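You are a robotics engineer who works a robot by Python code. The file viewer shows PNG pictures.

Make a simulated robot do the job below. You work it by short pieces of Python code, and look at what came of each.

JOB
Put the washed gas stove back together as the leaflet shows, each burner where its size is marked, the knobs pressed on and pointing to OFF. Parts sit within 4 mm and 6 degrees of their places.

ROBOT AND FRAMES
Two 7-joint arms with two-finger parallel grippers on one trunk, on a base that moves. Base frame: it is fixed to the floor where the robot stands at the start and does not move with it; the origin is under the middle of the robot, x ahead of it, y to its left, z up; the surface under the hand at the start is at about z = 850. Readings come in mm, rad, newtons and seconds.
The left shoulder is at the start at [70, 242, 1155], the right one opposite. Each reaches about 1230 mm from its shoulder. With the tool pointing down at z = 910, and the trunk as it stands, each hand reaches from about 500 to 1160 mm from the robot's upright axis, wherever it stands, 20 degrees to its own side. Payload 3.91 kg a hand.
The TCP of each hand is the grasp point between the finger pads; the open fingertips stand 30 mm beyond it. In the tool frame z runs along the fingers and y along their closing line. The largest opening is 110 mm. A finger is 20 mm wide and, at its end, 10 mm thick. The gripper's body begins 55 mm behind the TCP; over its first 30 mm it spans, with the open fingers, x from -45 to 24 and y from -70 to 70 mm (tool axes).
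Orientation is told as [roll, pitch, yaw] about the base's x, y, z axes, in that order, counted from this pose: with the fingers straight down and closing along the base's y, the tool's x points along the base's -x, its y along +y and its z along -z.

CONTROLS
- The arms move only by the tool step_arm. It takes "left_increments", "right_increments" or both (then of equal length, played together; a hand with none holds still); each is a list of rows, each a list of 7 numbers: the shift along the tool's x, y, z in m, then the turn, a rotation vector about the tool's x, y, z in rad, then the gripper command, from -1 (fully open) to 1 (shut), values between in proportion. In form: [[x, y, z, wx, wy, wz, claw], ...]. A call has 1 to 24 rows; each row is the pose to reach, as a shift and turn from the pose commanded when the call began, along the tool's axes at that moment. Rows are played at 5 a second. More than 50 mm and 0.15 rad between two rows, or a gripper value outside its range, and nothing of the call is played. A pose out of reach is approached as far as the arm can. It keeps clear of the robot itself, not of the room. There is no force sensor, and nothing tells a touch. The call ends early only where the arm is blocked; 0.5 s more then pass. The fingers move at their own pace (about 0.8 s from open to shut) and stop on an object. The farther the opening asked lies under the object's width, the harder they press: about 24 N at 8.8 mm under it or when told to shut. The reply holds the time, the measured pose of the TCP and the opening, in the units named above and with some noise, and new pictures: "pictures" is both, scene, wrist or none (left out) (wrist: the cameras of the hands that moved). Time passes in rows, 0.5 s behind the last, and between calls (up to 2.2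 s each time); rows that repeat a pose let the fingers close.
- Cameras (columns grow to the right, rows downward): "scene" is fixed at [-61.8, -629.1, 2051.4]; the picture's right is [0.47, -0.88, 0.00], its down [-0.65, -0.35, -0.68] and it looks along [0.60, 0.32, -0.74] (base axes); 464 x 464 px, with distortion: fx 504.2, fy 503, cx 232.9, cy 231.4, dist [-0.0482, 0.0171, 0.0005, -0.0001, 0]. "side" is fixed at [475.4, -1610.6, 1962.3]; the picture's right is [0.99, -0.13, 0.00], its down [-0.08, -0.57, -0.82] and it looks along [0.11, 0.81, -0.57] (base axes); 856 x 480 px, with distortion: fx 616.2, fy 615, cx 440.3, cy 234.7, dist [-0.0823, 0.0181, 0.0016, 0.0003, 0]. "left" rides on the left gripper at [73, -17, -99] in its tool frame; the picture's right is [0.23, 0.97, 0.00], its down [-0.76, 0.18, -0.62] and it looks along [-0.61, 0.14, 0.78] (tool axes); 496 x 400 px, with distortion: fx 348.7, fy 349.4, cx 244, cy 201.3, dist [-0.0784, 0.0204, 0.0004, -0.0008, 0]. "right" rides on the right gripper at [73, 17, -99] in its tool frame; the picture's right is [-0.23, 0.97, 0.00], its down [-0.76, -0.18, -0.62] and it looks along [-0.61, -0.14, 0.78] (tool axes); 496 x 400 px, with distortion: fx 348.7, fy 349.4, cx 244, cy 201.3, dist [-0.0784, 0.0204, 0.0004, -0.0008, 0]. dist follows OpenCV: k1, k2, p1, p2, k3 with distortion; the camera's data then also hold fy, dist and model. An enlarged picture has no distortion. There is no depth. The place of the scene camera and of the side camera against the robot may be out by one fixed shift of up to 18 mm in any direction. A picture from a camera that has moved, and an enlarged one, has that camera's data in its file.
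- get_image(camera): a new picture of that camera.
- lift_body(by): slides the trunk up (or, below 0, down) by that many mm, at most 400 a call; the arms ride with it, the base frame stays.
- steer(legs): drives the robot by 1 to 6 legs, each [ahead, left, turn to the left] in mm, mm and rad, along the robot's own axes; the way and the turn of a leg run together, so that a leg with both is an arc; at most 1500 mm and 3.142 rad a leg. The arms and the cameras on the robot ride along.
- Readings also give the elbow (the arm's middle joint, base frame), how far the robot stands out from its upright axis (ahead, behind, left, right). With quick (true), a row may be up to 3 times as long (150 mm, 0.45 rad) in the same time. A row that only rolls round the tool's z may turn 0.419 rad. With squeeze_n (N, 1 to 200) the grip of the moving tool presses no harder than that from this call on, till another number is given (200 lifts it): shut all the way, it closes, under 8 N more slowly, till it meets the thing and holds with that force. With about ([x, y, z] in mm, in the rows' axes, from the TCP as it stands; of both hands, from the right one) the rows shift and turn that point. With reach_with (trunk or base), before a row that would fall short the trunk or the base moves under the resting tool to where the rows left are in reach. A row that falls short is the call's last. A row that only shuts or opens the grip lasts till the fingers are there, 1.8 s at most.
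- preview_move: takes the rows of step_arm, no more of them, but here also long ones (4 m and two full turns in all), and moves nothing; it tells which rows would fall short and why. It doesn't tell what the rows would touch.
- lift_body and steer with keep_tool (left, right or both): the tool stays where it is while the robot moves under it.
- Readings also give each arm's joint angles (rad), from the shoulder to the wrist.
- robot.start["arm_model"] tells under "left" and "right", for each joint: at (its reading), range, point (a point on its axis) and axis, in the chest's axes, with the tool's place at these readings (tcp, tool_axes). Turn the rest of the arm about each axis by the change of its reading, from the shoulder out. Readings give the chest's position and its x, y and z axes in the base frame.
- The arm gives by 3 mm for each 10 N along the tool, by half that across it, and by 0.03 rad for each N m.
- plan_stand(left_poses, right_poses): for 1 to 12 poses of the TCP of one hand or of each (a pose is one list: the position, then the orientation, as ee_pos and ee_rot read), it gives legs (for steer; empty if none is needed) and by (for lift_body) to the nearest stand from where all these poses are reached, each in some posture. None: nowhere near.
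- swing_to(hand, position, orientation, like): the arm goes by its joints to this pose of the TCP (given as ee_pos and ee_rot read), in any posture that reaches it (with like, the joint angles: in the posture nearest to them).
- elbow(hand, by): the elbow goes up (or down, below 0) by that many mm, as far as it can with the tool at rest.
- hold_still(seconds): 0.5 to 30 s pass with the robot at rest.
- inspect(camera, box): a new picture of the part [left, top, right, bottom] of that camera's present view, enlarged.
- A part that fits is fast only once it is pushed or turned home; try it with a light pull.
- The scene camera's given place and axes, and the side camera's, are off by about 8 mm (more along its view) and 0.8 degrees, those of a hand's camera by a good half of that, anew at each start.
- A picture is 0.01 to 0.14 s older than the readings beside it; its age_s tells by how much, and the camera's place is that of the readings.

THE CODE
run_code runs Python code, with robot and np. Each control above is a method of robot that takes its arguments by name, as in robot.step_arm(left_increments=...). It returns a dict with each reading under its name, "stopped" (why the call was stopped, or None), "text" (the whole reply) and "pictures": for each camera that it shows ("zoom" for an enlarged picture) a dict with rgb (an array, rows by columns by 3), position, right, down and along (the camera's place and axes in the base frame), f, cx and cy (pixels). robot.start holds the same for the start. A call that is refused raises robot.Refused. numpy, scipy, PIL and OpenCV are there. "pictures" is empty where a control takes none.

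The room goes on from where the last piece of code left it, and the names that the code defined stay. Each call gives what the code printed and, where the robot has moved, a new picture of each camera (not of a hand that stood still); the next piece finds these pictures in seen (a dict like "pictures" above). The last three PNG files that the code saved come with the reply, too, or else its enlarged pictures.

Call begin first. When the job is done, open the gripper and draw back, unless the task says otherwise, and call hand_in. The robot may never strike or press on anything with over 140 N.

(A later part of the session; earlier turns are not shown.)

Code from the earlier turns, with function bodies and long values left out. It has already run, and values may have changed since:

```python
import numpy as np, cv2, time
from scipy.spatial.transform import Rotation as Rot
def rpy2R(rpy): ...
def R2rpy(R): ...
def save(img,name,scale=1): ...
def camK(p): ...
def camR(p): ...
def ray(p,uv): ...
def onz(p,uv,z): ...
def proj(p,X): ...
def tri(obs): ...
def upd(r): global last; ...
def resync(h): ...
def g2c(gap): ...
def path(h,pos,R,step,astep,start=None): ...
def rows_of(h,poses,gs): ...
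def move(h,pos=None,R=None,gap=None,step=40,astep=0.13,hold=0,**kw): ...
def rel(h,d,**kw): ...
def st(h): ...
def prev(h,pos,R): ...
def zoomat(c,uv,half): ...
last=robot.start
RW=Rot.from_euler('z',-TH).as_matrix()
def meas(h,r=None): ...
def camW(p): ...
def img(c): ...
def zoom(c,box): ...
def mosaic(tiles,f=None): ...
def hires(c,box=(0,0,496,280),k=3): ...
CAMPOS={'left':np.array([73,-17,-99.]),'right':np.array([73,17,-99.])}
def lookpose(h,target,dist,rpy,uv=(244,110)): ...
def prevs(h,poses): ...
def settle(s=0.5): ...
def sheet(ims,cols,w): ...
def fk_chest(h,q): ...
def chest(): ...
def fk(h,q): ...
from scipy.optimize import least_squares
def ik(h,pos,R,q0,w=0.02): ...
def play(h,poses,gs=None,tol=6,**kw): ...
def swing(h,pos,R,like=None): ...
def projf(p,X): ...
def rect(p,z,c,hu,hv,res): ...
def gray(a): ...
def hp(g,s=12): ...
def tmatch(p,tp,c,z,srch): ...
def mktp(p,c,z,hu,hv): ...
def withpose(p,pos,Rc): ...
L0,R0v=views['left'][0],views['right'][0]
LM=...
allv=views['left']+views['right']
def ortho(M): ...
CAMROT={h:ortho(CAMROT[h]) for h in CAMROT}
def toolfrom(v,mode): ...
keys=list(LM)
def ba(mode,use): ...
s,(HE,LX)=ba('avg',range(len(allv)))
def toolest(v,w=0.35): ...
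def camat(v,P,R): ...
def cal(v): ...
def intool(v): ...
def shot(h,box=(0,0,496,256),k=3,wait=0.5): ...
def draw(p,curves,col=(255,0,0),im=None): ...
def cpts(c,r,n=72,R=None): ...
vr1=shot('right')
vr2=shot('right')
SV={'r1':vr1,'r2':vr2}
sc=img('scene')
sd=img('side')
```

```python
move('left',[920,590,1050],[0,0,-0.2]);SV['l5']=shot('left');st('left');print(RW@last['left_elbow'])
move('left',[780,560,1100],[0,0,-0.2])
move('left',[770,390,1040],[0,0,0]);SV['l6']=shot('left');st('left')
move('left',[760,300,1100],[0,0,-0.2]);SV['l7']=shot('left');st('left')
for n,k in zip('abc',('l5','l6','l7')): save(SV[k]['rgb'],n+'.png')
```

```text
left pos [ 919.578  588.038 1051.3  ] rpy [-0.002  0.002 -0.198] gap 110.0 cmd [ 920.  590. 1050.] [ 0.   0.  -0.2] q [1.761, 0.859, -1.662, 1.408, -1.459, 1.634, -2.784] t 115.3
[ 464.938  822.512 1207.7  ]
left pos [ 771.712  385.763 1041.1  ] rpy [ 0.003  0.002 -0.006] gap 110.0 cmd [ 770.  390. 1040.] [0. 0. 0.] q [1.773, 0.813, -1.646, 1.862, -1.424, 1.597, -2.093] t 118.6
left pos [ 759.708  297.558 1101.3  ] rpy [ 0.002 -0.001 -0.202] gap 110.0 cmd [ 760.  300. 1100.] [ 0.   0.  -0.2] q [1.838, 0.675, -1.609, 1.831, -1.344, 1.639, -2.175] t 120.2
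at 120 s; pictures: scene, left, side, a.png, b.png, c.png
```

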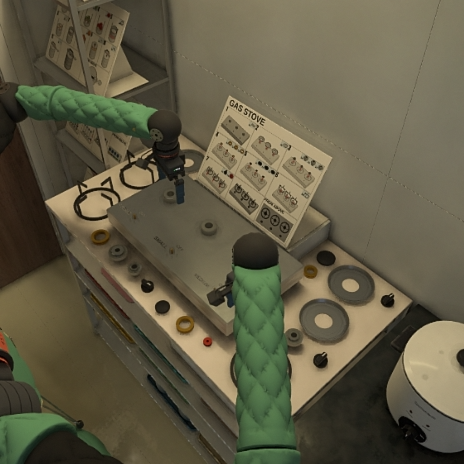

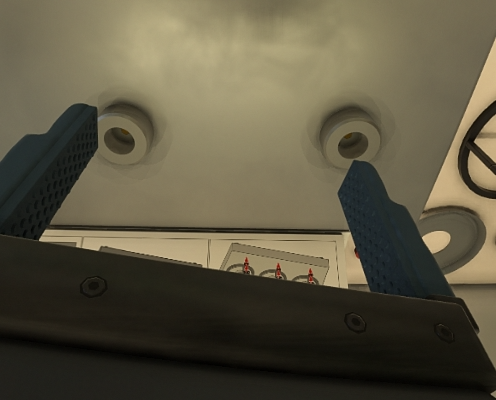

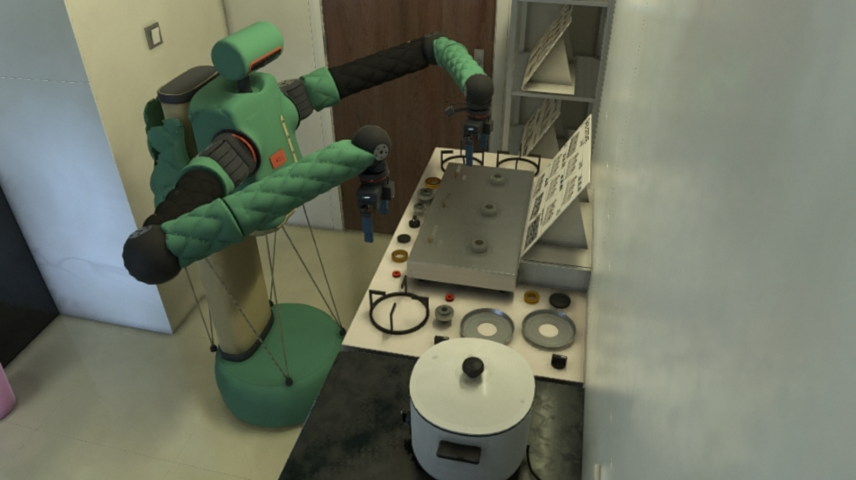

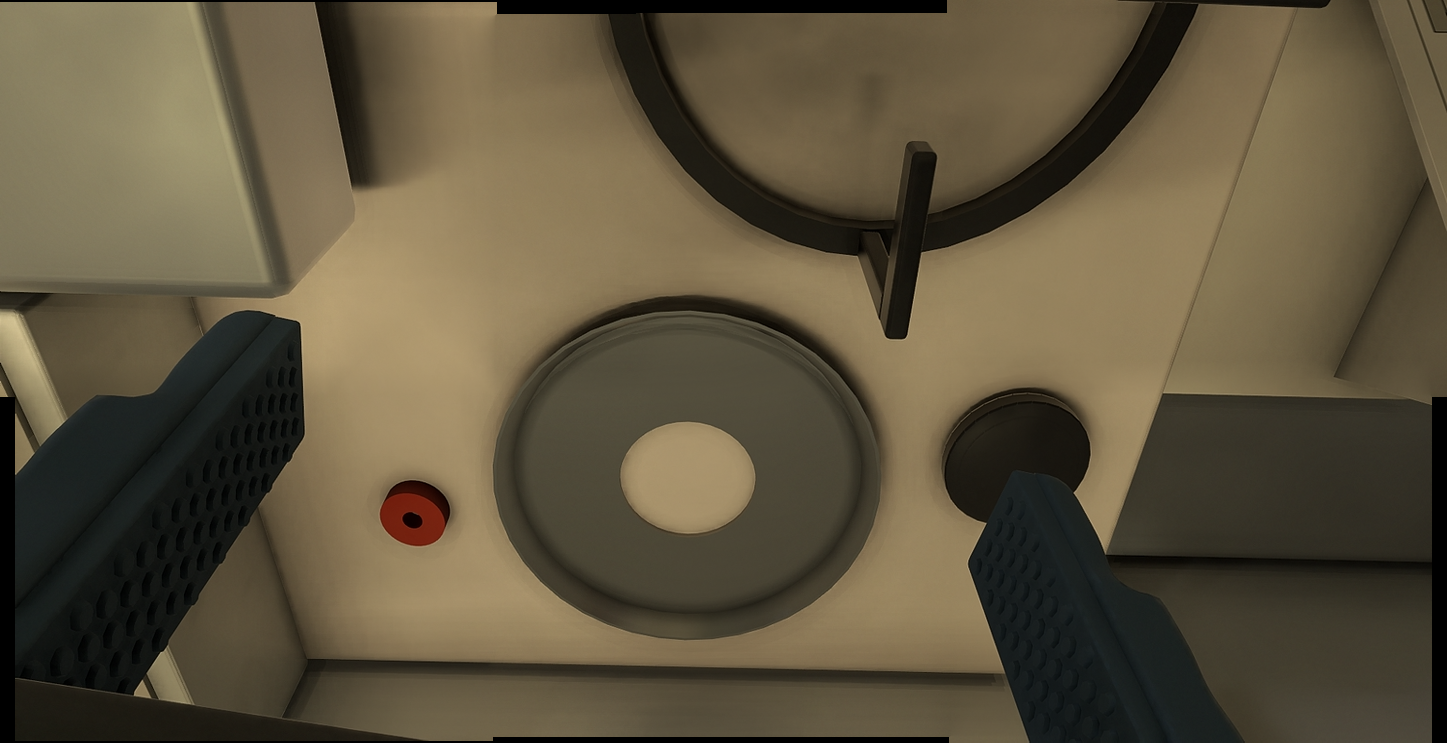

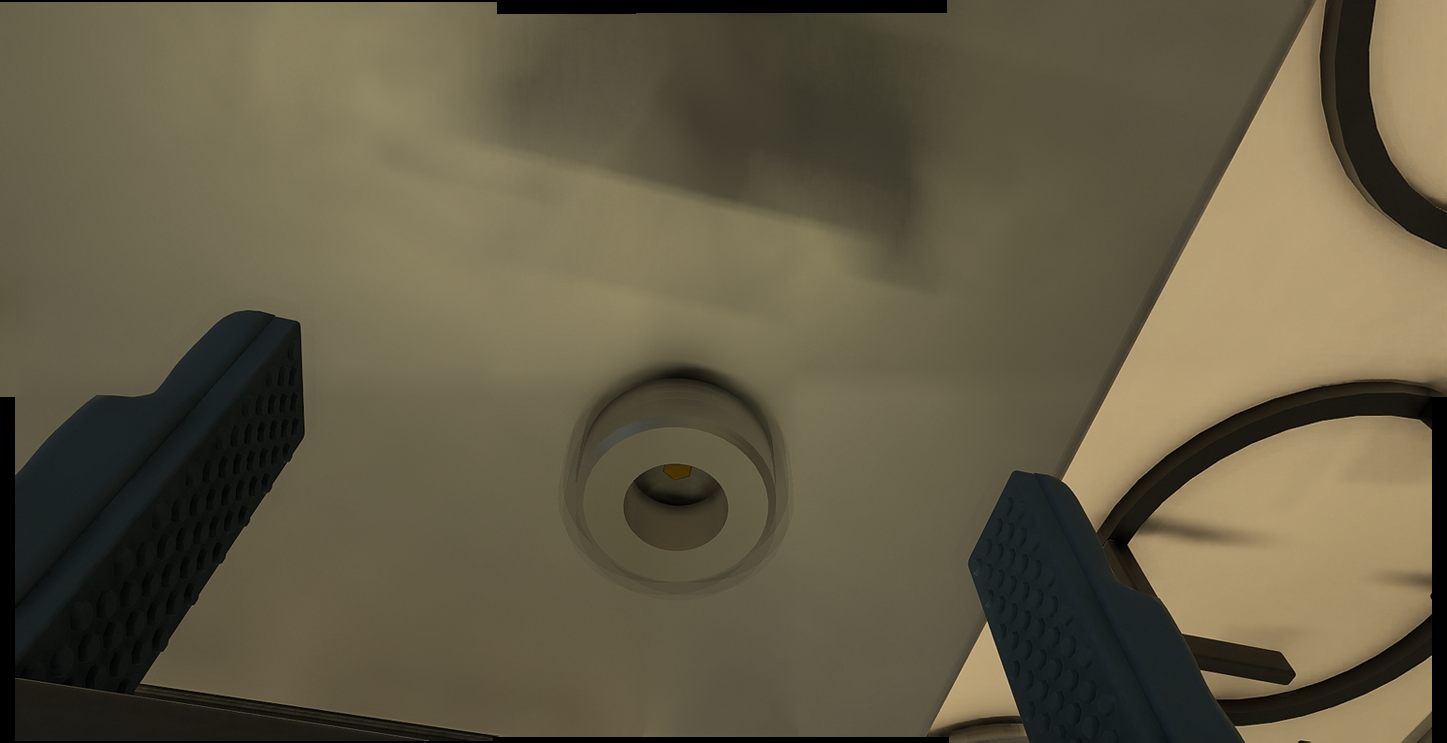

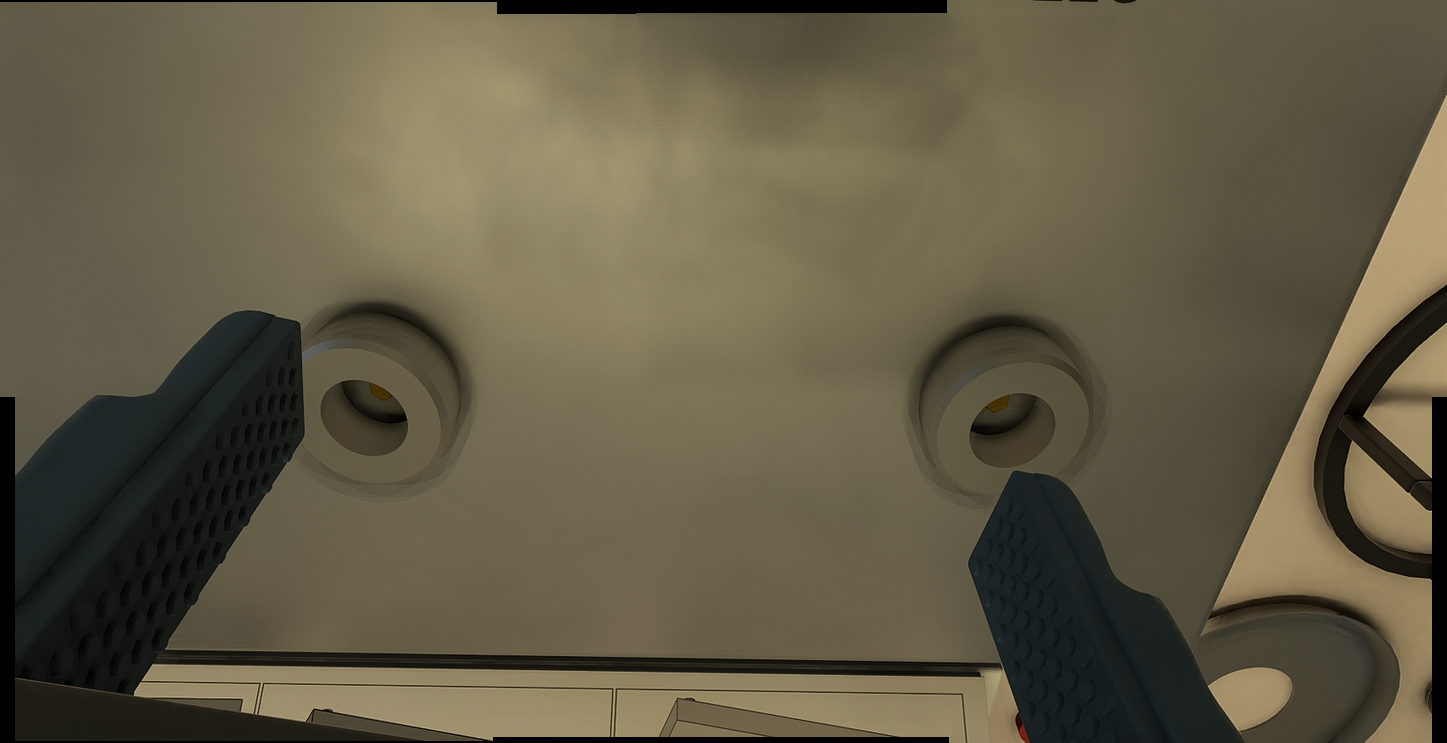

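```python
src9 = r'''
from scipy.ndimage import map_coordinates, gaussian_filter1d
def fimg(p):
    if '_f' not in p: p['_f']=cv2.GaussianBlur(np.sqrt(p['rgb'].astype(np.float32)+4)*16,(0,0),0.8)
    return p['_f']
def edges(p,X,Nn,srch,thr=1.0,pol=0):
    # X: model points, Nn: 3D outward normals; srch in mm
    im=fimg(p);H,W=im.shape[:2]
    uv=projf(p,X);tg=np.gradient(uv,axis=0);tg/=np.linalg.norm(tg,axis=1)[:,None]+1e-9
    n=np.c_[tg[:,1],-tg[:,0]];o=projf(p,X+Nn)-uv;n*=np.sign((n*o).sum(1))[:,None]
    sc=p['f']/np.linalg.norm(X.mean(0)-p['position']);S=max(2.5,srch*sc)
    t=np.arange(-np.ceil(S)-1,np.ceil(S)+1.01,0.5)
    pr=0
    for k in(-1.5,0,1.5):
        P=uv[:,None]+n[:,None]*t[None,:,None]+k*tg[:,None]
        pr=pr+np.stack([map_coordinates(im[...,c],[P[...,1],P[...,0]],order=1,mode='nearest') for c in range(3)],-1)/3
    g=np.gradient(pr,axis=1)*2
    m=np.linalg.norm(g,axis=2)/np.sqrt(3)
    if pol: m=m*(g.sum(2)*pol>0)
    j=np.argmax((m*np.exp(-0.5*(t/S)**2))[:,1:-1],1)+1;i=np.arange(len(j))
    a,b,c=m[i,j-1],m[i,j],m[i,j+1]
    d=np.clip(0.5*(a-c)/np.minimum(a-2*b+c,-1e-6),-1,1)
    e=uv+n*(t[j]+d*0.5)[:,None]
    ok=(b>thr)&(uv[:,0]>18)&(uv[:,0]<W-18)&(uv[:,1]>16)&(uv[:,1]<H-8)
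    if 'mask' in p: ok&=p['mask'][np.clip(uv[:,1].astype(int),0,H-1),np.clip(uv[:,0].astype(int),0,W-1)]
    return e,n,ok,sc
def fitc(ps,c,r,srch=(3,1.5,0.8,0.5),fix='',pol=0,arc=None,thr=1.0,R=None,n=90,tilt=False,ret=False):
    R=np.eye(3) if R is None else R
    x=np.r_[np.array(c,float),r,0,0];free=[i for i,k in enumerate('uvzrab') if k not in fix and (tilt or i<4)]
    a=np.linspace(0,2*np.pi,n,endpoint=False);D0=np.c_[np.cos(a),np.sin(a),0*a]@R.T
    def model(x):
        D=D0@Rot.from_rotvec([x[4]/100,x[5]/100,0]).as_matrix().T;return x[:3]+x[3]*D,D
    for s in srch:
        X,D=model(x);E=[]
        for p in ps:
            e,nn,ok,sc=edges(p,X,D,s,thr,pol)
            if arc is not None:
                w=X.mean(0)-p['position'];ax=R[:,2];w=w-ax*(w@ax);w/=np.linalg.norm(w);cs=D@w
                ok&=(cs>=arc[0])&(cs<=arc[1])
            E.append((e,nn,ok,sc))
        def f(y,sep=False):
            z=x.copy();z[free]=y;X,_=model(z)
            o=[((projf(p,X)-e)*nn).sum(1)[ok]/sc for p,(e,nn,ok,sc) in zip(ps,E)]
            return o if sep else np.concatenate(o)
        so=least_squares(f,x[free],loss='cauchy',f_scale=max(0.12,s*0.25));x[free]=so.x
    o=f(so.x,True);info=[(int((np.abs(k)<0.3).sum()),round(float(np.median(np.abs(k))),2) if len(k) else 0) for k in o]
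    return (x if tilt else x[:4]),info
def crop(p,c,half,curves=(),size=300,up=True):
    uv=projf(p,np.array(c,float));s=p['f']/np.linalg.norm(np.array(c)-p['position'])*half
    k=size/(2*s);M=np.array([[k,0,size/2-k*uv[0]],[0,k,size/2-k*uv[1]]])
    im=cv2.warpAffine(p['rgb'],M,(size,size),flags=cv2.INTER_CUBIC)
    im=(255*(im/255.)**0.75).astype(np.uint8)
    cols=[(255,0,0),(0,255,0),(0,160,255),(255,0,255),(255,255,0),(0,255,255)]
    for j,cu in enumerate(curves):
        q=projf(p,np.array(cu,float))*k+M[:,2]
        if len(q)>20:
            for w in q[::2]: cv2.circle(im,tuple(np.round(w*16).astype(int)),12,cols[j%6],-1,cv2.LINE_AA,4)
        else: cv2.polylines(im,[np.round(q*16).astype(np.int32)],False,cols[j%6],1,cv2.LINE_AA,4)
    return im
def grid(ims,cols):
    ims=list(ims)
    while len(ims)%cols: ims.append(ims[0]*0)
    return np.vstack([np.hstack(ims[i:i+cols]) for i in range(0,len(ims),cols)])
'''
open('h9.py','w').write(src9); exec(src9)
for i,v in enumerate(allv): SV['c%d'%i]=cal(v)
def T2(*a): 
    X,e=tri([(SV[a[i]],a[i+1]) for i in range(0,len(a),2)]);return X,e
pts={'postL':T2('l6',(676,507),'l7',(1012,431),'c0',(671,591)),
'postS':T2('l7',(364,418),'c11',(945,609)),
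'trayA':T2('r1',(703,538),'r2',(638,213),'r3',(555,363),'r4',(665,304)),
'trayB':T2('r2',(731,563),'r3',(866,658),'r4',(813,519)),
'trayC':T2('l4',(685,593),'l5',(688,477)),
'bodyM':T2('r1',(655,343),'r5',(731,605),'r4',(585,44)),
'bodyL':T2('l1',(779,287),'l2',(774,191),'r7',(1168,723)),
'bodyS':T2('l1',(476,223),'l2',(558,411),'r7',(1025,598)),
'redA':T2('r1',(875,253),'r5',(922,521)),
'redB':T2('r5',(1092,40),'r6',(317,362)),
'redC':T2('l4',(486,622),'l5',(412,520)),
'capF':T2('r6',(815,161),'r7',(724,209),'l2',(284,601)),
}
for k,v in pts.items(): print(k,v)
```

```text
postL (array([820.962, 397.461, 951.946]), [0.64, 0.16, 0.59])
postS (array([818.862, 206.551, 956.79 ]), [0.36, 0.36])
trayA (array([ 881.868, -212.271,  850.253]), [0.29, 0.3, 0.22, 0.11])
trayB (array([1037.244, -182.907,  850.16 ]), [0.48, 0.48, 0.08])
trayC (array([1029.979,  590.776,  851.458]), [0.2, 0.2])
bodyM (array([ 767.229, -201.819,  889.015]), [0.44, 0.4, 0.45])
bodyL (array([583.272, 361.768, 889.263]), [0.26, 0.18, 0.35])
bodyS (array([585.293, 273.864, 889.34 ]), [0.22, 0.21, 0.31])
redA (array([ 763.76 , -117.94 ,  860.346]), [0.34, 0.34])
redB (array([595.849, -49.488, 859.881]), [0.37, 0.37])
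redC (array([1049.85 ,  487.067,  855.491]), [0.17, 0.17])
capF (array([571.294, 121.114, 860.134]), [0.49, 0.74, 0.82])
at 120 s; pictures: none, as the robot has not moved
```

```python
def S(*k): return [SV[i] for i in k]
C={};ims=[]
def go(name,vs,c,r,**kw):
    x,info=fitc(S(*vs),c,r,**kw);C[name]=x;print(name,x.round(2),info);return x
def show(vs,names,half,size=300):
    return [crop(SV[v],C[names[0]][:3],half,[cpts(C[n][:3],C[n][3]) for n in names],size) for v in vs]
go('postL',['l6','l7','c0','c4'],[820,397,954],12.5);go('postLo',['l6','l7','c0','c4'],C['postL'][:3],22,srch=(1,.6,.4))
go('postS',['l7','c11','c12','c1','c6','c8','c21'],[819,207,955],12.5)
go('postM',['c11','c16','c17','c19'],[819,17,955],12.5)
go('trayA',['r1','r2','r3','r4'],[882,-212,851],24);go('trayAo',['r1','r2','r3','r4'],[882,-212,862],70,srch=(5,3,1.5,.8,.5),arc=(-0.2,1))
go('trayB',['r2','r3','r4'],[1037,-183,851],24);go('trayC',['l4','l5'],[1030,591,851],24)
ims=show(['l6','c0'],['postL','postLo'],35,350)+show(['c11','c21'],['postS'],35,350)+show(['c11','c16'],['postM'],35,350)+show(['r1','r2','r3','r4'],['trayA','trayAo'],80,350)+show(['r2'],['trayB'],80,350)+show(['l5'],['trayC'],80,350)
save(grid(ims,4),'a.png')
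```

```text
postL [820.83 397.18 952.67  12.6 ] [(41, 0.34), (90, 0.04), (40, 0.32), (90, 0.08)]
postLo [820.79 397.15 952.74  22.24] [(44, 0.32), (77, 0.06), (37, 0.35), (89, 0.1)]
postS [820.47 206.86 954.42  12.43] [(13, 0.94), (84, 0.18), (11, 0.91), (90, 0.02), (9, 1.11), (90, 0.04), (90, 0.11)]
postM [819.82  17.55 954.93  12.35] [(90, 0.02), (24, 0.53), (90, 0.03), (62, 0.25)]
trayA [ 882.83 -212.65  850.27   24.53] [(49, 0.25), (49, 0.24), (63, 0.12), (54, 0.26)]
trayAo [ 882.68 -212.73  861.22   69.75] [(41, 0.2), (22, 0.36), (50, 0.05), (27, 0.25)]
trayB [1039.37 -183.18  849.11   24.3 ] [(53, 0.21), (35, 0.43), (40, 0.38)]
trayC [1033.56  590.38  847.52   24.69] [(57, 0.23), (62, 0.15)]
at 120 s; pictures: a.png
```

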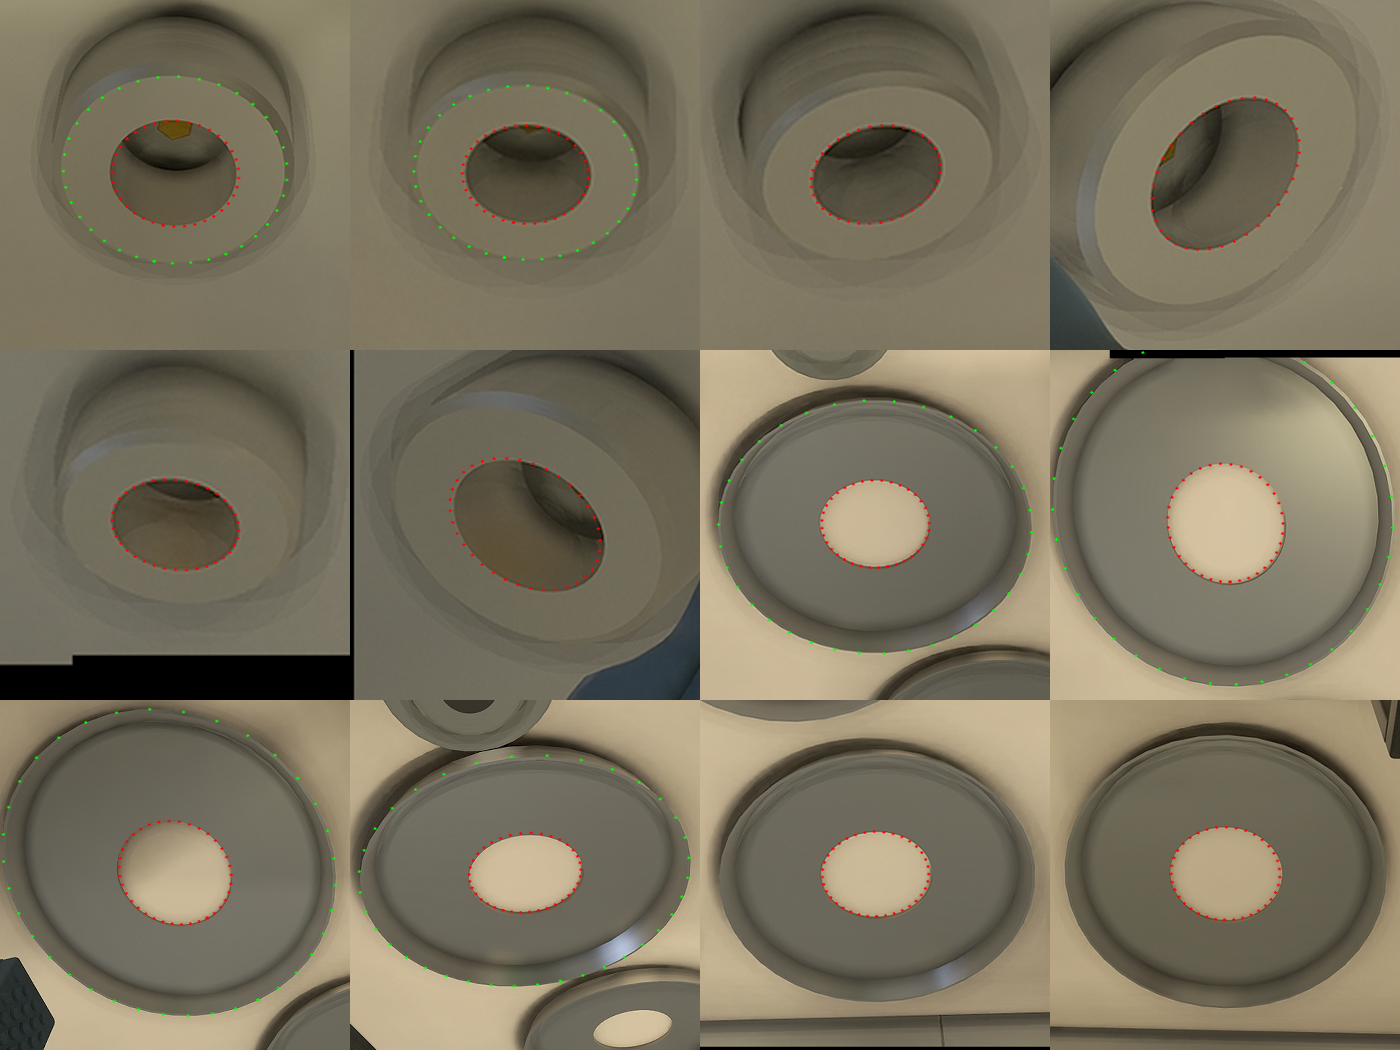

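```python
go('dotM',['r1','r5','r4'],[767,-202,889],7.5);go('dotL',['l1','l2','r7'],[583,362,889],7.5);go('dotS',['l1','l2','r7'],[585,274,889],7.5)
def rad(v,uv,c): 
    X=onz(SV[v],uv,c[2]);return np.linalg.norm(X[:2]-c[:2])
print(rad('l1',(842,287),C['dotL']),rad('l1',(514,223),C['dotS']),rad('r1',(696,343),C['dotM']))
go('bossL',['l1','l2'],C['dotL'][:3],rad('l1',(842,287),C['dotL']),srch=(1,.6,.4),arc=(-.2,1))
go('bossS',['l1','l2','r7'],C['dotS'][:3],rad('l1',(514,223),C['dotS']),srch=(1,.6,.4),arc=(-.2,1))
go('bossM',['r1','r5'],C['dotM'][:3],rad('r1',(696,343),C['dotM']),srch=(1,.6,.4),arc=(-.2,1))
go('flL',['l1','l2','c2','c10'],C['dotL'][:3]-[0,0,8],30);go('flS',['l1','l2','r7','c4'],C['dotS'][:3]-[0,0,8],22);go('flM',['r1','r5','r4'],C['dotM'][:3]-[0,0,8],26)
X=onz(SV['l1'],(1095,335),862);go('crLi',['l1','c1','c2','c9'],X,20);go('crLo',['l1','c1','c2','c9'],X,30)
X=onz(SV['r6'],(537,273),862);go('crMi',['r6','c11','c14','c21'],X,16);go('crMo',['r6','c11','c14','c21'],X,26)
X=onz(SV['r2'],(1006,467),862);go('crSi',['r2'],X,12,fix='z');go('crSo',['r2'],X,22,fix='z')
go('redAo',['r1','r5'],[763.7,-118,860],12.5);go('redAi',['r1','r5'],C['redAo'][:3],3.5,srch=(1,.6,.4))
go('redBo',['r5','r6','c11','c14'],[595.8,-49.5,860],12.5);go('redBi',['r5','r6'],C['redBo'][:3],3.5,srch=(1,.6,.4))
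ims=show(['l1','l2'],['dotL','bossL','flL'],36,350)+show(['l1','r7'],['dotS','bossS','flS'],36,350)+show(['r1','r5'],['dotM','bossM','flM'],36,350)+show(['l1'],['crLi','crLo'],36,350)+show(['r6'],['crMi','crMo'],36,350)+show(['r2'],['crSi','crSo'],36,350)+show(['r1'],['redAo','redAi'],20,350)+show(['r6','r5'],['redBo','redBi'],20,350)
save(grid(ims,4),'a.png')
```

```text
dotM [ 767.64 -201.62  888.43    7.93] [(50, 0.27), (90, 0.07), (32, 0.31)]
dotL [583.38 361.75 889.65   7.91] [(71, 0.22), (90, 0.05), (33, 0.3)]
dotS [585.29 274.18 890.06   7.89] [(90, 0.12), (90, 0.08), (19, 0.6)]
18.563380232744475 10.643525517881638 14.092224033791927
bossL [583.08 361.88 890.2   18.23] [(51, 0.05), (48, 0.08)]
bossS [585.25 274.33 889.88  10.31] [(41, 0.04), (49, 0.13), (19, 0.51)]
bossM [ 766.97 -201.53  889.15   14.21] [(42, 0.09), (42, 0.11)]
flL [583.56 361.71 883.04  28.79] [(38, 0.33), (81, 0.06), (67, 0.2), (84, 0.06)]
flS [585.6  274.17 882.92  20.85] [(82, 0.04), (42, 0.33), (27, 0.61), (31, 0.39)]
flM [ 767.59 -201.63  882.4    24.92] [(60, 0.21), (71, 0.16), (45, 0.16)]
crLi [584.02 472.28 863.26  20.59] [(83, 0.22), (88, 0.09), (90, 0.07), (15, 0.93)]
crLo [584.08 472.43 863.06  28.88] [(88, 0.18), (69, 0.14), (87, 0.03), (17, 0.84)]
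crMi [584.02  32.79 862.07  16.56] [(17, 0.71), (87, 0.15), (22, 0.56), (88, 0.05)]
crMo [584.02  32.85 862.01  24.9 ] [(19, 0.69), (81, 0.11), (24, 0.57), (80, 0.1)]
crSi [984.19 -69.94 862.    12.67] [(90, 0.03)]
crSo [984.18 -69.95 862.    20.98] [(82, 0.02)]
redAo [ 764.11 -118.03  859.83   11.89] [(86, 0.03), (39, 0.35)]
redAi [ 764.05 -118.08  860.09    3.56] [(90, 0.03), (34, 0.4)]
redBo [596.45 -48.96 858.76  12.  ] [(58, 0.05), (15, 0.82), (80, 0.12), (21, 0.64)]
redBi [596.22 -49.36 860.18   3.6 ] [(90, 0.01), (27, 0.52)]
at 120 s; pictures: a.png
```

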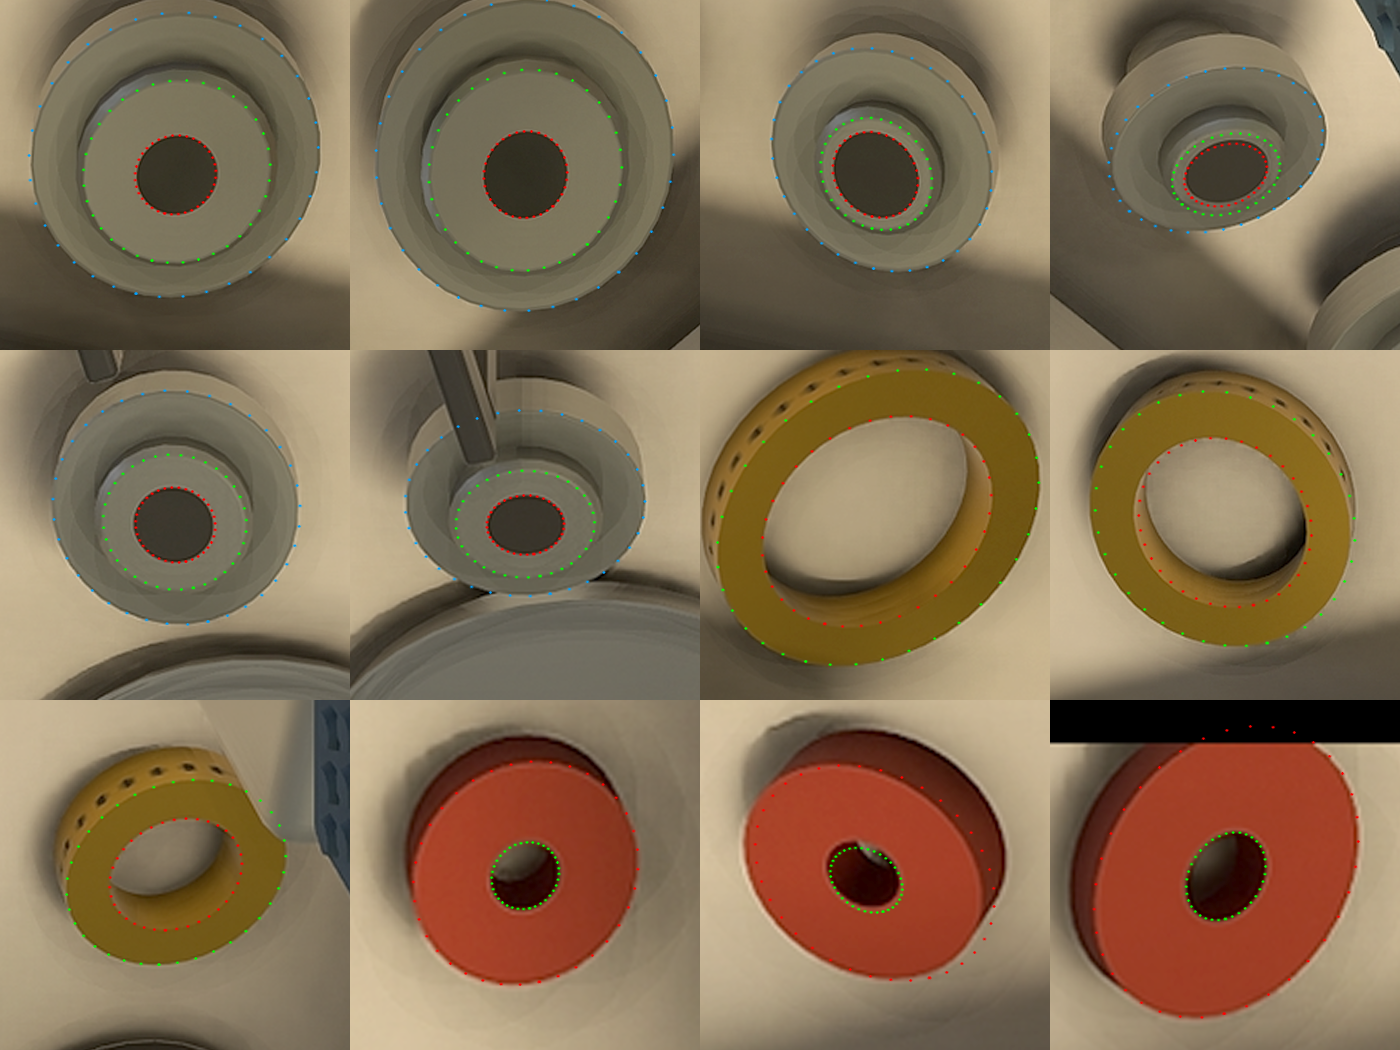

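```python
# spindle tops
for nm,v0 in(('spL',396.6),('spS',207.3),('spM',18.2)):
    pass
print(T2('c0',(746,288),'l2',(1173,471),'l1',(815,689)))
print(T2('c0',(184,166),'c11',(910,509-450+250)))
circ={'postL':(['l6','l7','c0','c4','c10','c6'],None),'postS':(['l7','c11','c12','c1','c6','c8','c21','c17','c18'],None),'postM':(['c11','c16','c17','c19'],None),
'trayA':(['r1','r2','r3','r4'],(-1,0.0)),'trayAo':(['r1','r2','r3','r4'],(0.1,1)),'trayB':(['r2','r3','r4'],(-1,0)),'trayC':(['l4','l5'],(-1,0)),
'dotM':(['r1','r5','r4','c11'],None),'dotL':(['l1','l2','r7','c2','c10'],None),'dotS':(['l1','l2','r7','c4','c5','c10','c13','c16'],None),
'crLi':(['l1','c1','c2','c9'],None),'crLo':(['l1','c1','c2','c9'],(0,1)),'crMi':(['r6','c11','c14','c21'],None),'crMo':(['r6','c11','c14','c21'],(0,1)),
'redAi':(['r1','r5'],None),'redBi':(['r5','r6','c11','c12','c14'],None)}
a90=np.linspace(0,2*np.pi,90,endpoint=False);D90=np.c_[np.cos(a90),np.sin(a90),0*a90]
EO=[]
for nm,(vs,arc) in circ.items():
    s_=nm
    for v in vs:
        p=SV[v]
        try: x,info=fitc([p],C[nm][:3],C[nm][3],srch=(2,1,.5) if C[nm][3]>5 else (1.2,.7,.4),fix='zr',arc=arc)
        except Exception as ex: continue
        x,info=fitc([p],x[:3],x[3],srch=(.5,.4),fix='z',arc=arc) if arc is None else (x,info)
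        X=x[:3]+x[3]*D90;e,nn,ok,sc=edges(p,X,D90,0.4)
        if arc is not None:
            w=x[:3]-p['position'];w[2]=0;w/=np.linalg.norm(w);cs=D90@w;ok&=(cs>=arc[0])&(cs<=arc[1])
        ok&=np.abs(((projf(p,X)-e)*nn).sum(1))/sc<0.2
        s_+=f' {v}:{ok.sum()} {np.linalg.norm(x[:3]-C[nm][:3]):.1f} r{x[3]:.2f}'
        if ok.sum()>(55 if arc is None else 28): EO.append((v,nm,D90[ok][::2],e[ok][::2],nn[ok][::2],sc))
    print(s_)
```

```text
(array([678.354, 396.527, 954.227]), [0.31, 0.47, 0.17])
(array([680.215, 206.79 , 952.814]), [0.2, 0.2])
postL l6:90 0.5 r12.59 l7:90 0.1 r12.61 c0:90 0.6 r12.51 c4:90 0.1 r12.57 c10:77 2.7 r12.60 c6:90 3.5 r12.55
postS l7:90 1.6 r12.52 c11:90 0.3 r12.41 c12:90 1.5 r12.38 c1:90 0.0 r12.45 c6:90 2.2 r12.46 c8:90 0.1 r12.42 c21:90 0.2 r12.46 c17:90 0.8 r12.41 c18:90 1.3 r12.35
postM c11:90 0.0 r12.35 c16:90 0.7 r12.38 c17:90 0.1 r12.35 c19:77 0.5 r12.38
trayA r1:29 0.4 r24.53 r2:30 0.3 r24.53 r3:25 0.4 r24.53 r4:27 1.2 r24.53
trayAo r1:42 0.4 r69.75 r2:33 1.2 r69.75 r3:40 0.0 r69.75 r4:38 0.9 r69.75
trayB r2:23 0.5 r24.30 r3:23 0.7 r24.30 r4:25 2.1 r24.30
trayC l4:23 0.4 r24.69 l5:24 0.3 r24.69
dotM r1:90 0.4 r7.90 r5:90 0.1 r7.90 r4:67 0.5 r7.94 c11:90 1.7 r7.86
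dotL l1:90 0.3 r7.89 l2:90 0.1 r7.91 r7:71 0.6 r7.88 c2:90 0.5 r7.90 c10:90 0.4 r7.92
dotS l1:90 0.2 r7.89 l2:90 0.1 r7.90 r7:90 1.0 r7.88 c4:90 1.0 r7.88 c5:90 0.7 r7.88 c10:90 0.9 r7.90 c13:90 1.0 r7.92 c16:90 1.1 r7.91
crLi l1:84 0.3 r20.61 c1:88 0.1 r20.58 c2:88 0.1 r20.57 c9:84 1.2 r20.58
crLo l1:45 0.3 r28.88 c1:41 0.2 r28.88 c2:45 0.1 r28.88 c9:45 1.3 r28.88
crMi r6:90 1.0 r16.58 c11:88 0.2 r16.59 c14:87 0.8 r16.55 c21:87 0.1 r16.55
crMo r6:45 1.0 r24.90 c11:44 0.1 r24.90 c14:45 0.7 r24.90 c21:37 0.1 r24.90
redAi r1:90 0.0 r3.57 r5:90 0.6 r3.49
redBi r5:90 0.0 r3.60 r6:83 0.7 r3.57 c11:84 1.1 r3.56 c12:87 2.5 r3.58 c14:90 2.3 r3.54
at 120 s; pictures: none, as the robot has not moved
```

```python
# better text observations, one template set per hand is consistent after calibration
vk=sorted(set([e[0] for e in EO]+['c%d'%i for i in range(22)]))
TP={k:mktp(SV['c0'] if LM[k][0] is L0 else SV['c12' if k!='OM' else 'c11'],LX[k],LX[k][2],LM[k][2],LM[k][3]) for k in LM}
TO=[]
for v in list(SV):
    for k in LM:
        Xc=(LX[k]-SV[v]['position'])@camR(SV[v]).T
        if Xc[2]<50: continue
        uv,s=tmatch(SV[v],TP[k],LX[k],LX[k][2],4)
        if s>0.9: TO.append((v,k,uv))
vk=sorted(set([e[0] for e in EO]+[t[0] for t in TO]));ck=list(circ)
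print(len(TO),len(EO),len(vk))
from scipy.sparse import lil_matrix
base={v:toolest(SV[v]) for v in vk}
def unp(x):
    he={'left':x[:6],'right':x[6:12]};fs={'left':x[12],'right':x[13]};o=14
    X={k:np.r_[x[o+1+2*j:o+3+2*j],x[o]] for j,k in enumerate(keys)};o+=1+2*len(keys)
    Cc={k:x[o+4*j:o+4*j+4] for j,k in enumerate(ck)};o+=4*len(ck)
    dv={v:x[o+6*j:o+6*j+6] for j,v in enumerate(vk)}
    return he,fs,X,Cc,dv
def cams_of(he,fs,dv):
    cams={}
    for v in vk:
        h=SV[v]['hand'];P,R=base[v];P=P+dv[v][:3];R=Rot.from_rotvec(dv[v][3:]/1000).as_matrix()@R
        Rc=CAMROT[h]@Rot.from_rotvec(he[h][3:]/100).as_matrix()@R.T
        cams[v]=(P+R@(CAMPOS[h]+he[h][:3]),Rc,SV[v]['f']*(1+fs[h]/100),np.array([SV[v]['cx'],SV[v]['cy']]))
    return cams
def pj(c,X):
    Y=(X-c[0])@c[1].T;return Y[...,:2]/Y[...,2:]*c[2]+c[3]
def F(x):
    he,fs,X,Cc,dv=unp(x);cams=cams_of(he,fs,dv);out=[]
    for v,k,uv in TO: out.append((pj(cams[v],X[k])-uv)/0.35)
    for v,nm,D,e,nn,sc in EO: out.append(((pj(cams[v],Cc[nm][:3]+Cc[nm][3]*D)-e)*nn).sum(1)/0.35/np.sqrt(len(D)/5))
    for v in vk: out.append(dv[v]/np.array([.55,.55,.55,1.6,1.6,1.6]))
    out.append(np.r_[x[:3]/10,x[3:6]/2,x[6:9]/10,x[9:12]/2,x[12:14]/0.5])
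    return np.concatenate(out)
x0=np.r_[HE['left'],HE['right'],0,0,936,np.concatenate([LX[k][:2] for k in keys]),np.concatenate([C[k] for k in ck]),np.zeros(6*len(vk))]
t0=time.time();so=least_squares(F,x0,max_nfev=12);print(time.time()-t0,so.cost,len(so.fun))
he,fs,X,Cc,dv=unp(so.x)
cov=np.linalg.inv(so.jac.T@so.jac);print(he,fs,np.sqrt(np.diag(cov))[:15])
for k in X: print(k,X[k])
for k in Cc: print(k,Cc[k])
DV=np.array([dv[v] for v in vk]);print('dv std',DV.std(0))
for w in(0,.35,.5,1):
    E=[]
    for v in vk:
        P,R=toolest(SV[v],w);E.append(np.r_[P-base[v][0]-dv[v][:3],Rot.from_matrix(R@base[v][1].T).as_rotvec()*1000-dv[v][3:]])
    print(w,np.std(E,0))
print('text rms',np.sqrt(np.mean(so.fun[:2*len(TO)]**2))*0.35)
```

```text
120 65 34
10.829498052597046 40.45217129931248 2987
Traceback (most recent call last):
  File "code27", line 41, in <module>
    cov=np.linalg.inv(so.jac.T@so.jac);print(he,fs,np.sqrt(np.diag(cov))[:15])
numpy.linalg.LinAlgError: Singular matrix
at 120 s; pictures: none, as the robot has not moved
```

```python
cov=np.linalg.pinv(so.jac.T@so.jac);print(he,fs,np.sqrt(np.diag(cov))[:15])
for k in X: print(k,X[k])
for k in Cc: print(k,Cc[k])
DV=np.array([dv[v] for v in vk]);print('dv std',DV.std(0))
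for w in(0,.35,.5,1):
    E=[]
    for v in vk:
        P,R=toolest(SV[v],w);E.append(np.r_[P-base[v][0]-dv[v][:3],Rot.from_matrix(R@base[v][1].T).as_rotvec()*1000-dv[v][3:]])
    print(w,np.std(E,0))
print('text rms',np.sqrt(np.mean(so.fun[:2*len(TO)]**2))*0.35)
```

```text
code28:2: RuntimeWarning: invalid value encountered in sqrt
  cov=np.linalg.pinv(so.jac.T@so.jac);print(he,fs,np.sqrt(np.diag(cov))[:15])
{'left': array([ 5.084,  6.908, -4.677, -0.125, -0.243, -0.268]), 'right': array([-0.09 ,  3.278,  5.125, -0.062,  0.275, -0.487])} {'left': np.float64(0.03414240830042527), 'right': np.float64(-0.020546423186524717)} [0.413 0.318 0.73  0.077 0.084 0.099 0.444 0.35  0.684 0.085 0.091 0.091 0.163 0.185 0.58 ]
LA [679.015 466.679 935.925]
GE [678.928 436.403 935.925]
OL [707.978 396.45  935.925]
SM [679.732 277.097 935.925]
LL [679.501 246.905 935.925]
OS [708.032 206.978 935.925]
ME [680.903  86.854 935.925]
UM [680.73   57.258 935.925]
OM [707.777  17.452 935.925]
postL [818.971 396.789 955.589  12.441]
postS [819.149 206.885 955.731  12.412]
postM [819.347  17.171 955.79   12.402]
trayA [ 881.096 -212.67   853.422   24.431]
trayAo [ 882.444 -212.73   861.87    69.97 ]
trayB [ 2068.735  9725.336   -28.164 -9603.431]
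trayC [-9804.821 -5004.704 -9361.327  -985.59 ]
dotM [ 767.535 -202.098  888.345    7.947]
dotL [583.585 362.311 888.916   7.941]
dotS [585.411 274.129 888.979   7.942]
crLi [584.232 472.49  863.871  20.575]
crLo [584.23  472.516 863.811  28.886]
crMi [583.227  32.581 863.366  16.573]
crMo [583.22   32.598 863.382  24.894]
redAi [ 764.133 -117.892  859.557    3.553]
redBi [595.697 -49.602 859.631   3.598]
dv std [0.322 0.276 0.318 0.507 0.478 0.49 ]
0 [0.516 0.448 0.493 0.841 0.543 0.732]
0.35 [0.322 0.276 0.318 0.507 0.478 0.49 ]
0.5 [0.344 0.312 0.322 0.513 0.537 0.48 ]
1 [0.728 0.702 0.618 1.071 0.932 0.841]
text rms 0.05218713964061108
at 120 s; pictures: none, as the robot has not moved
```

```python
HE={h:he[h].copy() for h in he};LX=X
for k in ('postL','postS','postM','trayAo','dotM','dotL','dotS','crLi','crLo','crMi','crMo','redAi','redBi'): C[k]=Cc[k].copy()
for k in SV: SV[k]=cal(SV[k])
ZT=849.6;ZS=935.9;ZP=955.7
POST={'L':np.array([818.97,396.8]),'S':np.array([819.15,206.9]),'M':np.array([819.35,17.1])}
move('left',[640,480,1150],[0,0,0],step=30)
move('right',[780,-200,1050],[0,0,0],step=30)
p,R=lookpose('right',[925,-205,855],215,[0,-0.55,0],uv=(244,150));print(p,prevs('right',[(p,R)]))
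```

```text
[ 851.943 -197.363  911.882] every row is in reach
at 125 s; pictures: scene, right, left, side
```

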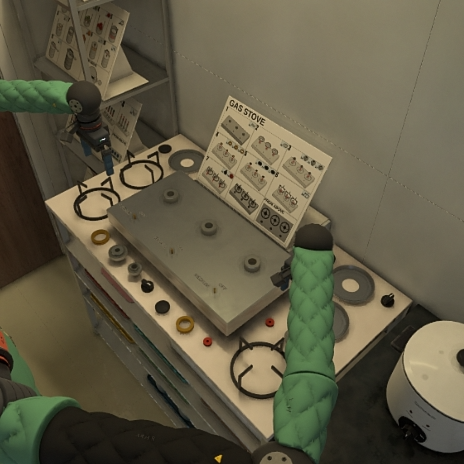

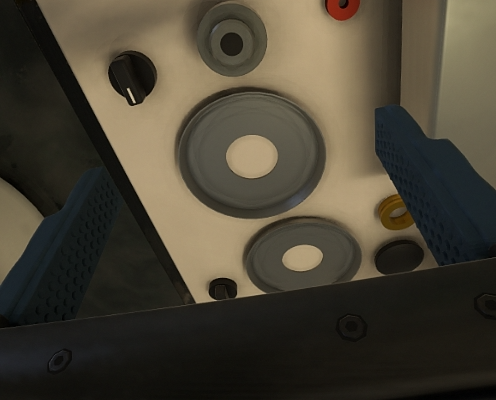

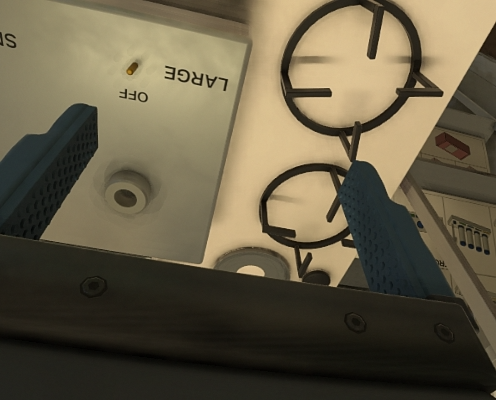

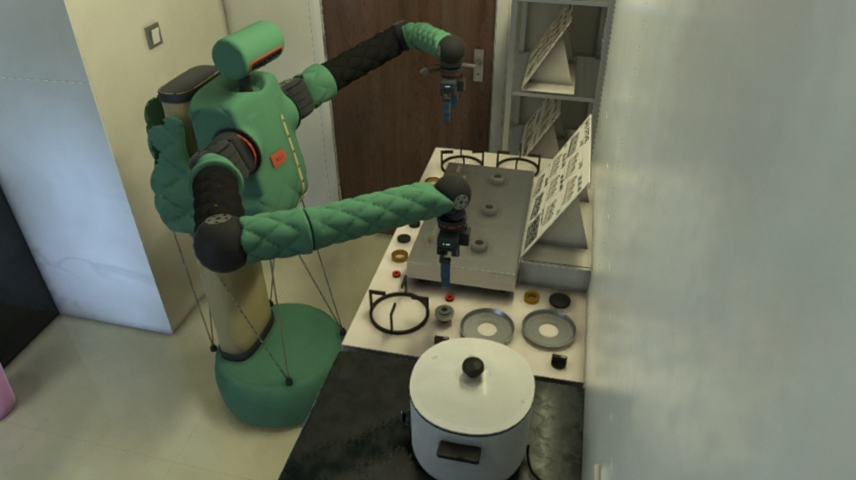

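```python
move('right',[850,-200,1000],[0,-0.45,0],step=25)
move('right',[870,-200,955],[0,-0.45,0],step=15)
SV['r8']=v=shot('right');st('right')
save(v['rgb'],'a.png')
def zshot(h,X,k=6,n=(1,1),wait=0):
    if wait: settle(wait)
    p=img(h);p.update(hand=h,tool=meas(h));p=cal(p);uv=projf(p,np.array(X,float))
    w,hh=496/k*(1+0.92*(n[0]-1)),400/k*(1+0.92*(n[1]-1))
    x0=np.clip(uv[0]-w/2,0,496-w);y0=np.clip(uv[1]-hh/2,0,400-hh)
    return cal(hires(h,(x0,y0,x0+w-0.01,y0+hh-0.01),k))
vz=zshot('right',[975,-195,856],6,(3,2));save((255*(vz['rgb']/255.)**0.7),'b.png')
```

```text
right pos [ 868.835 -200.273  955.6  ] rpy [ 0.    -0.449  0.002] gap 110.5 cmd [ 870. -200.  955.] [-0.   -0.45  0.  ] q [1.852, 1.031, -1.946, 1.789, -1.791, 1.077, -2.321] t 127.6
at 128 s; pictures: scene, right, side, a.png, b.png
```

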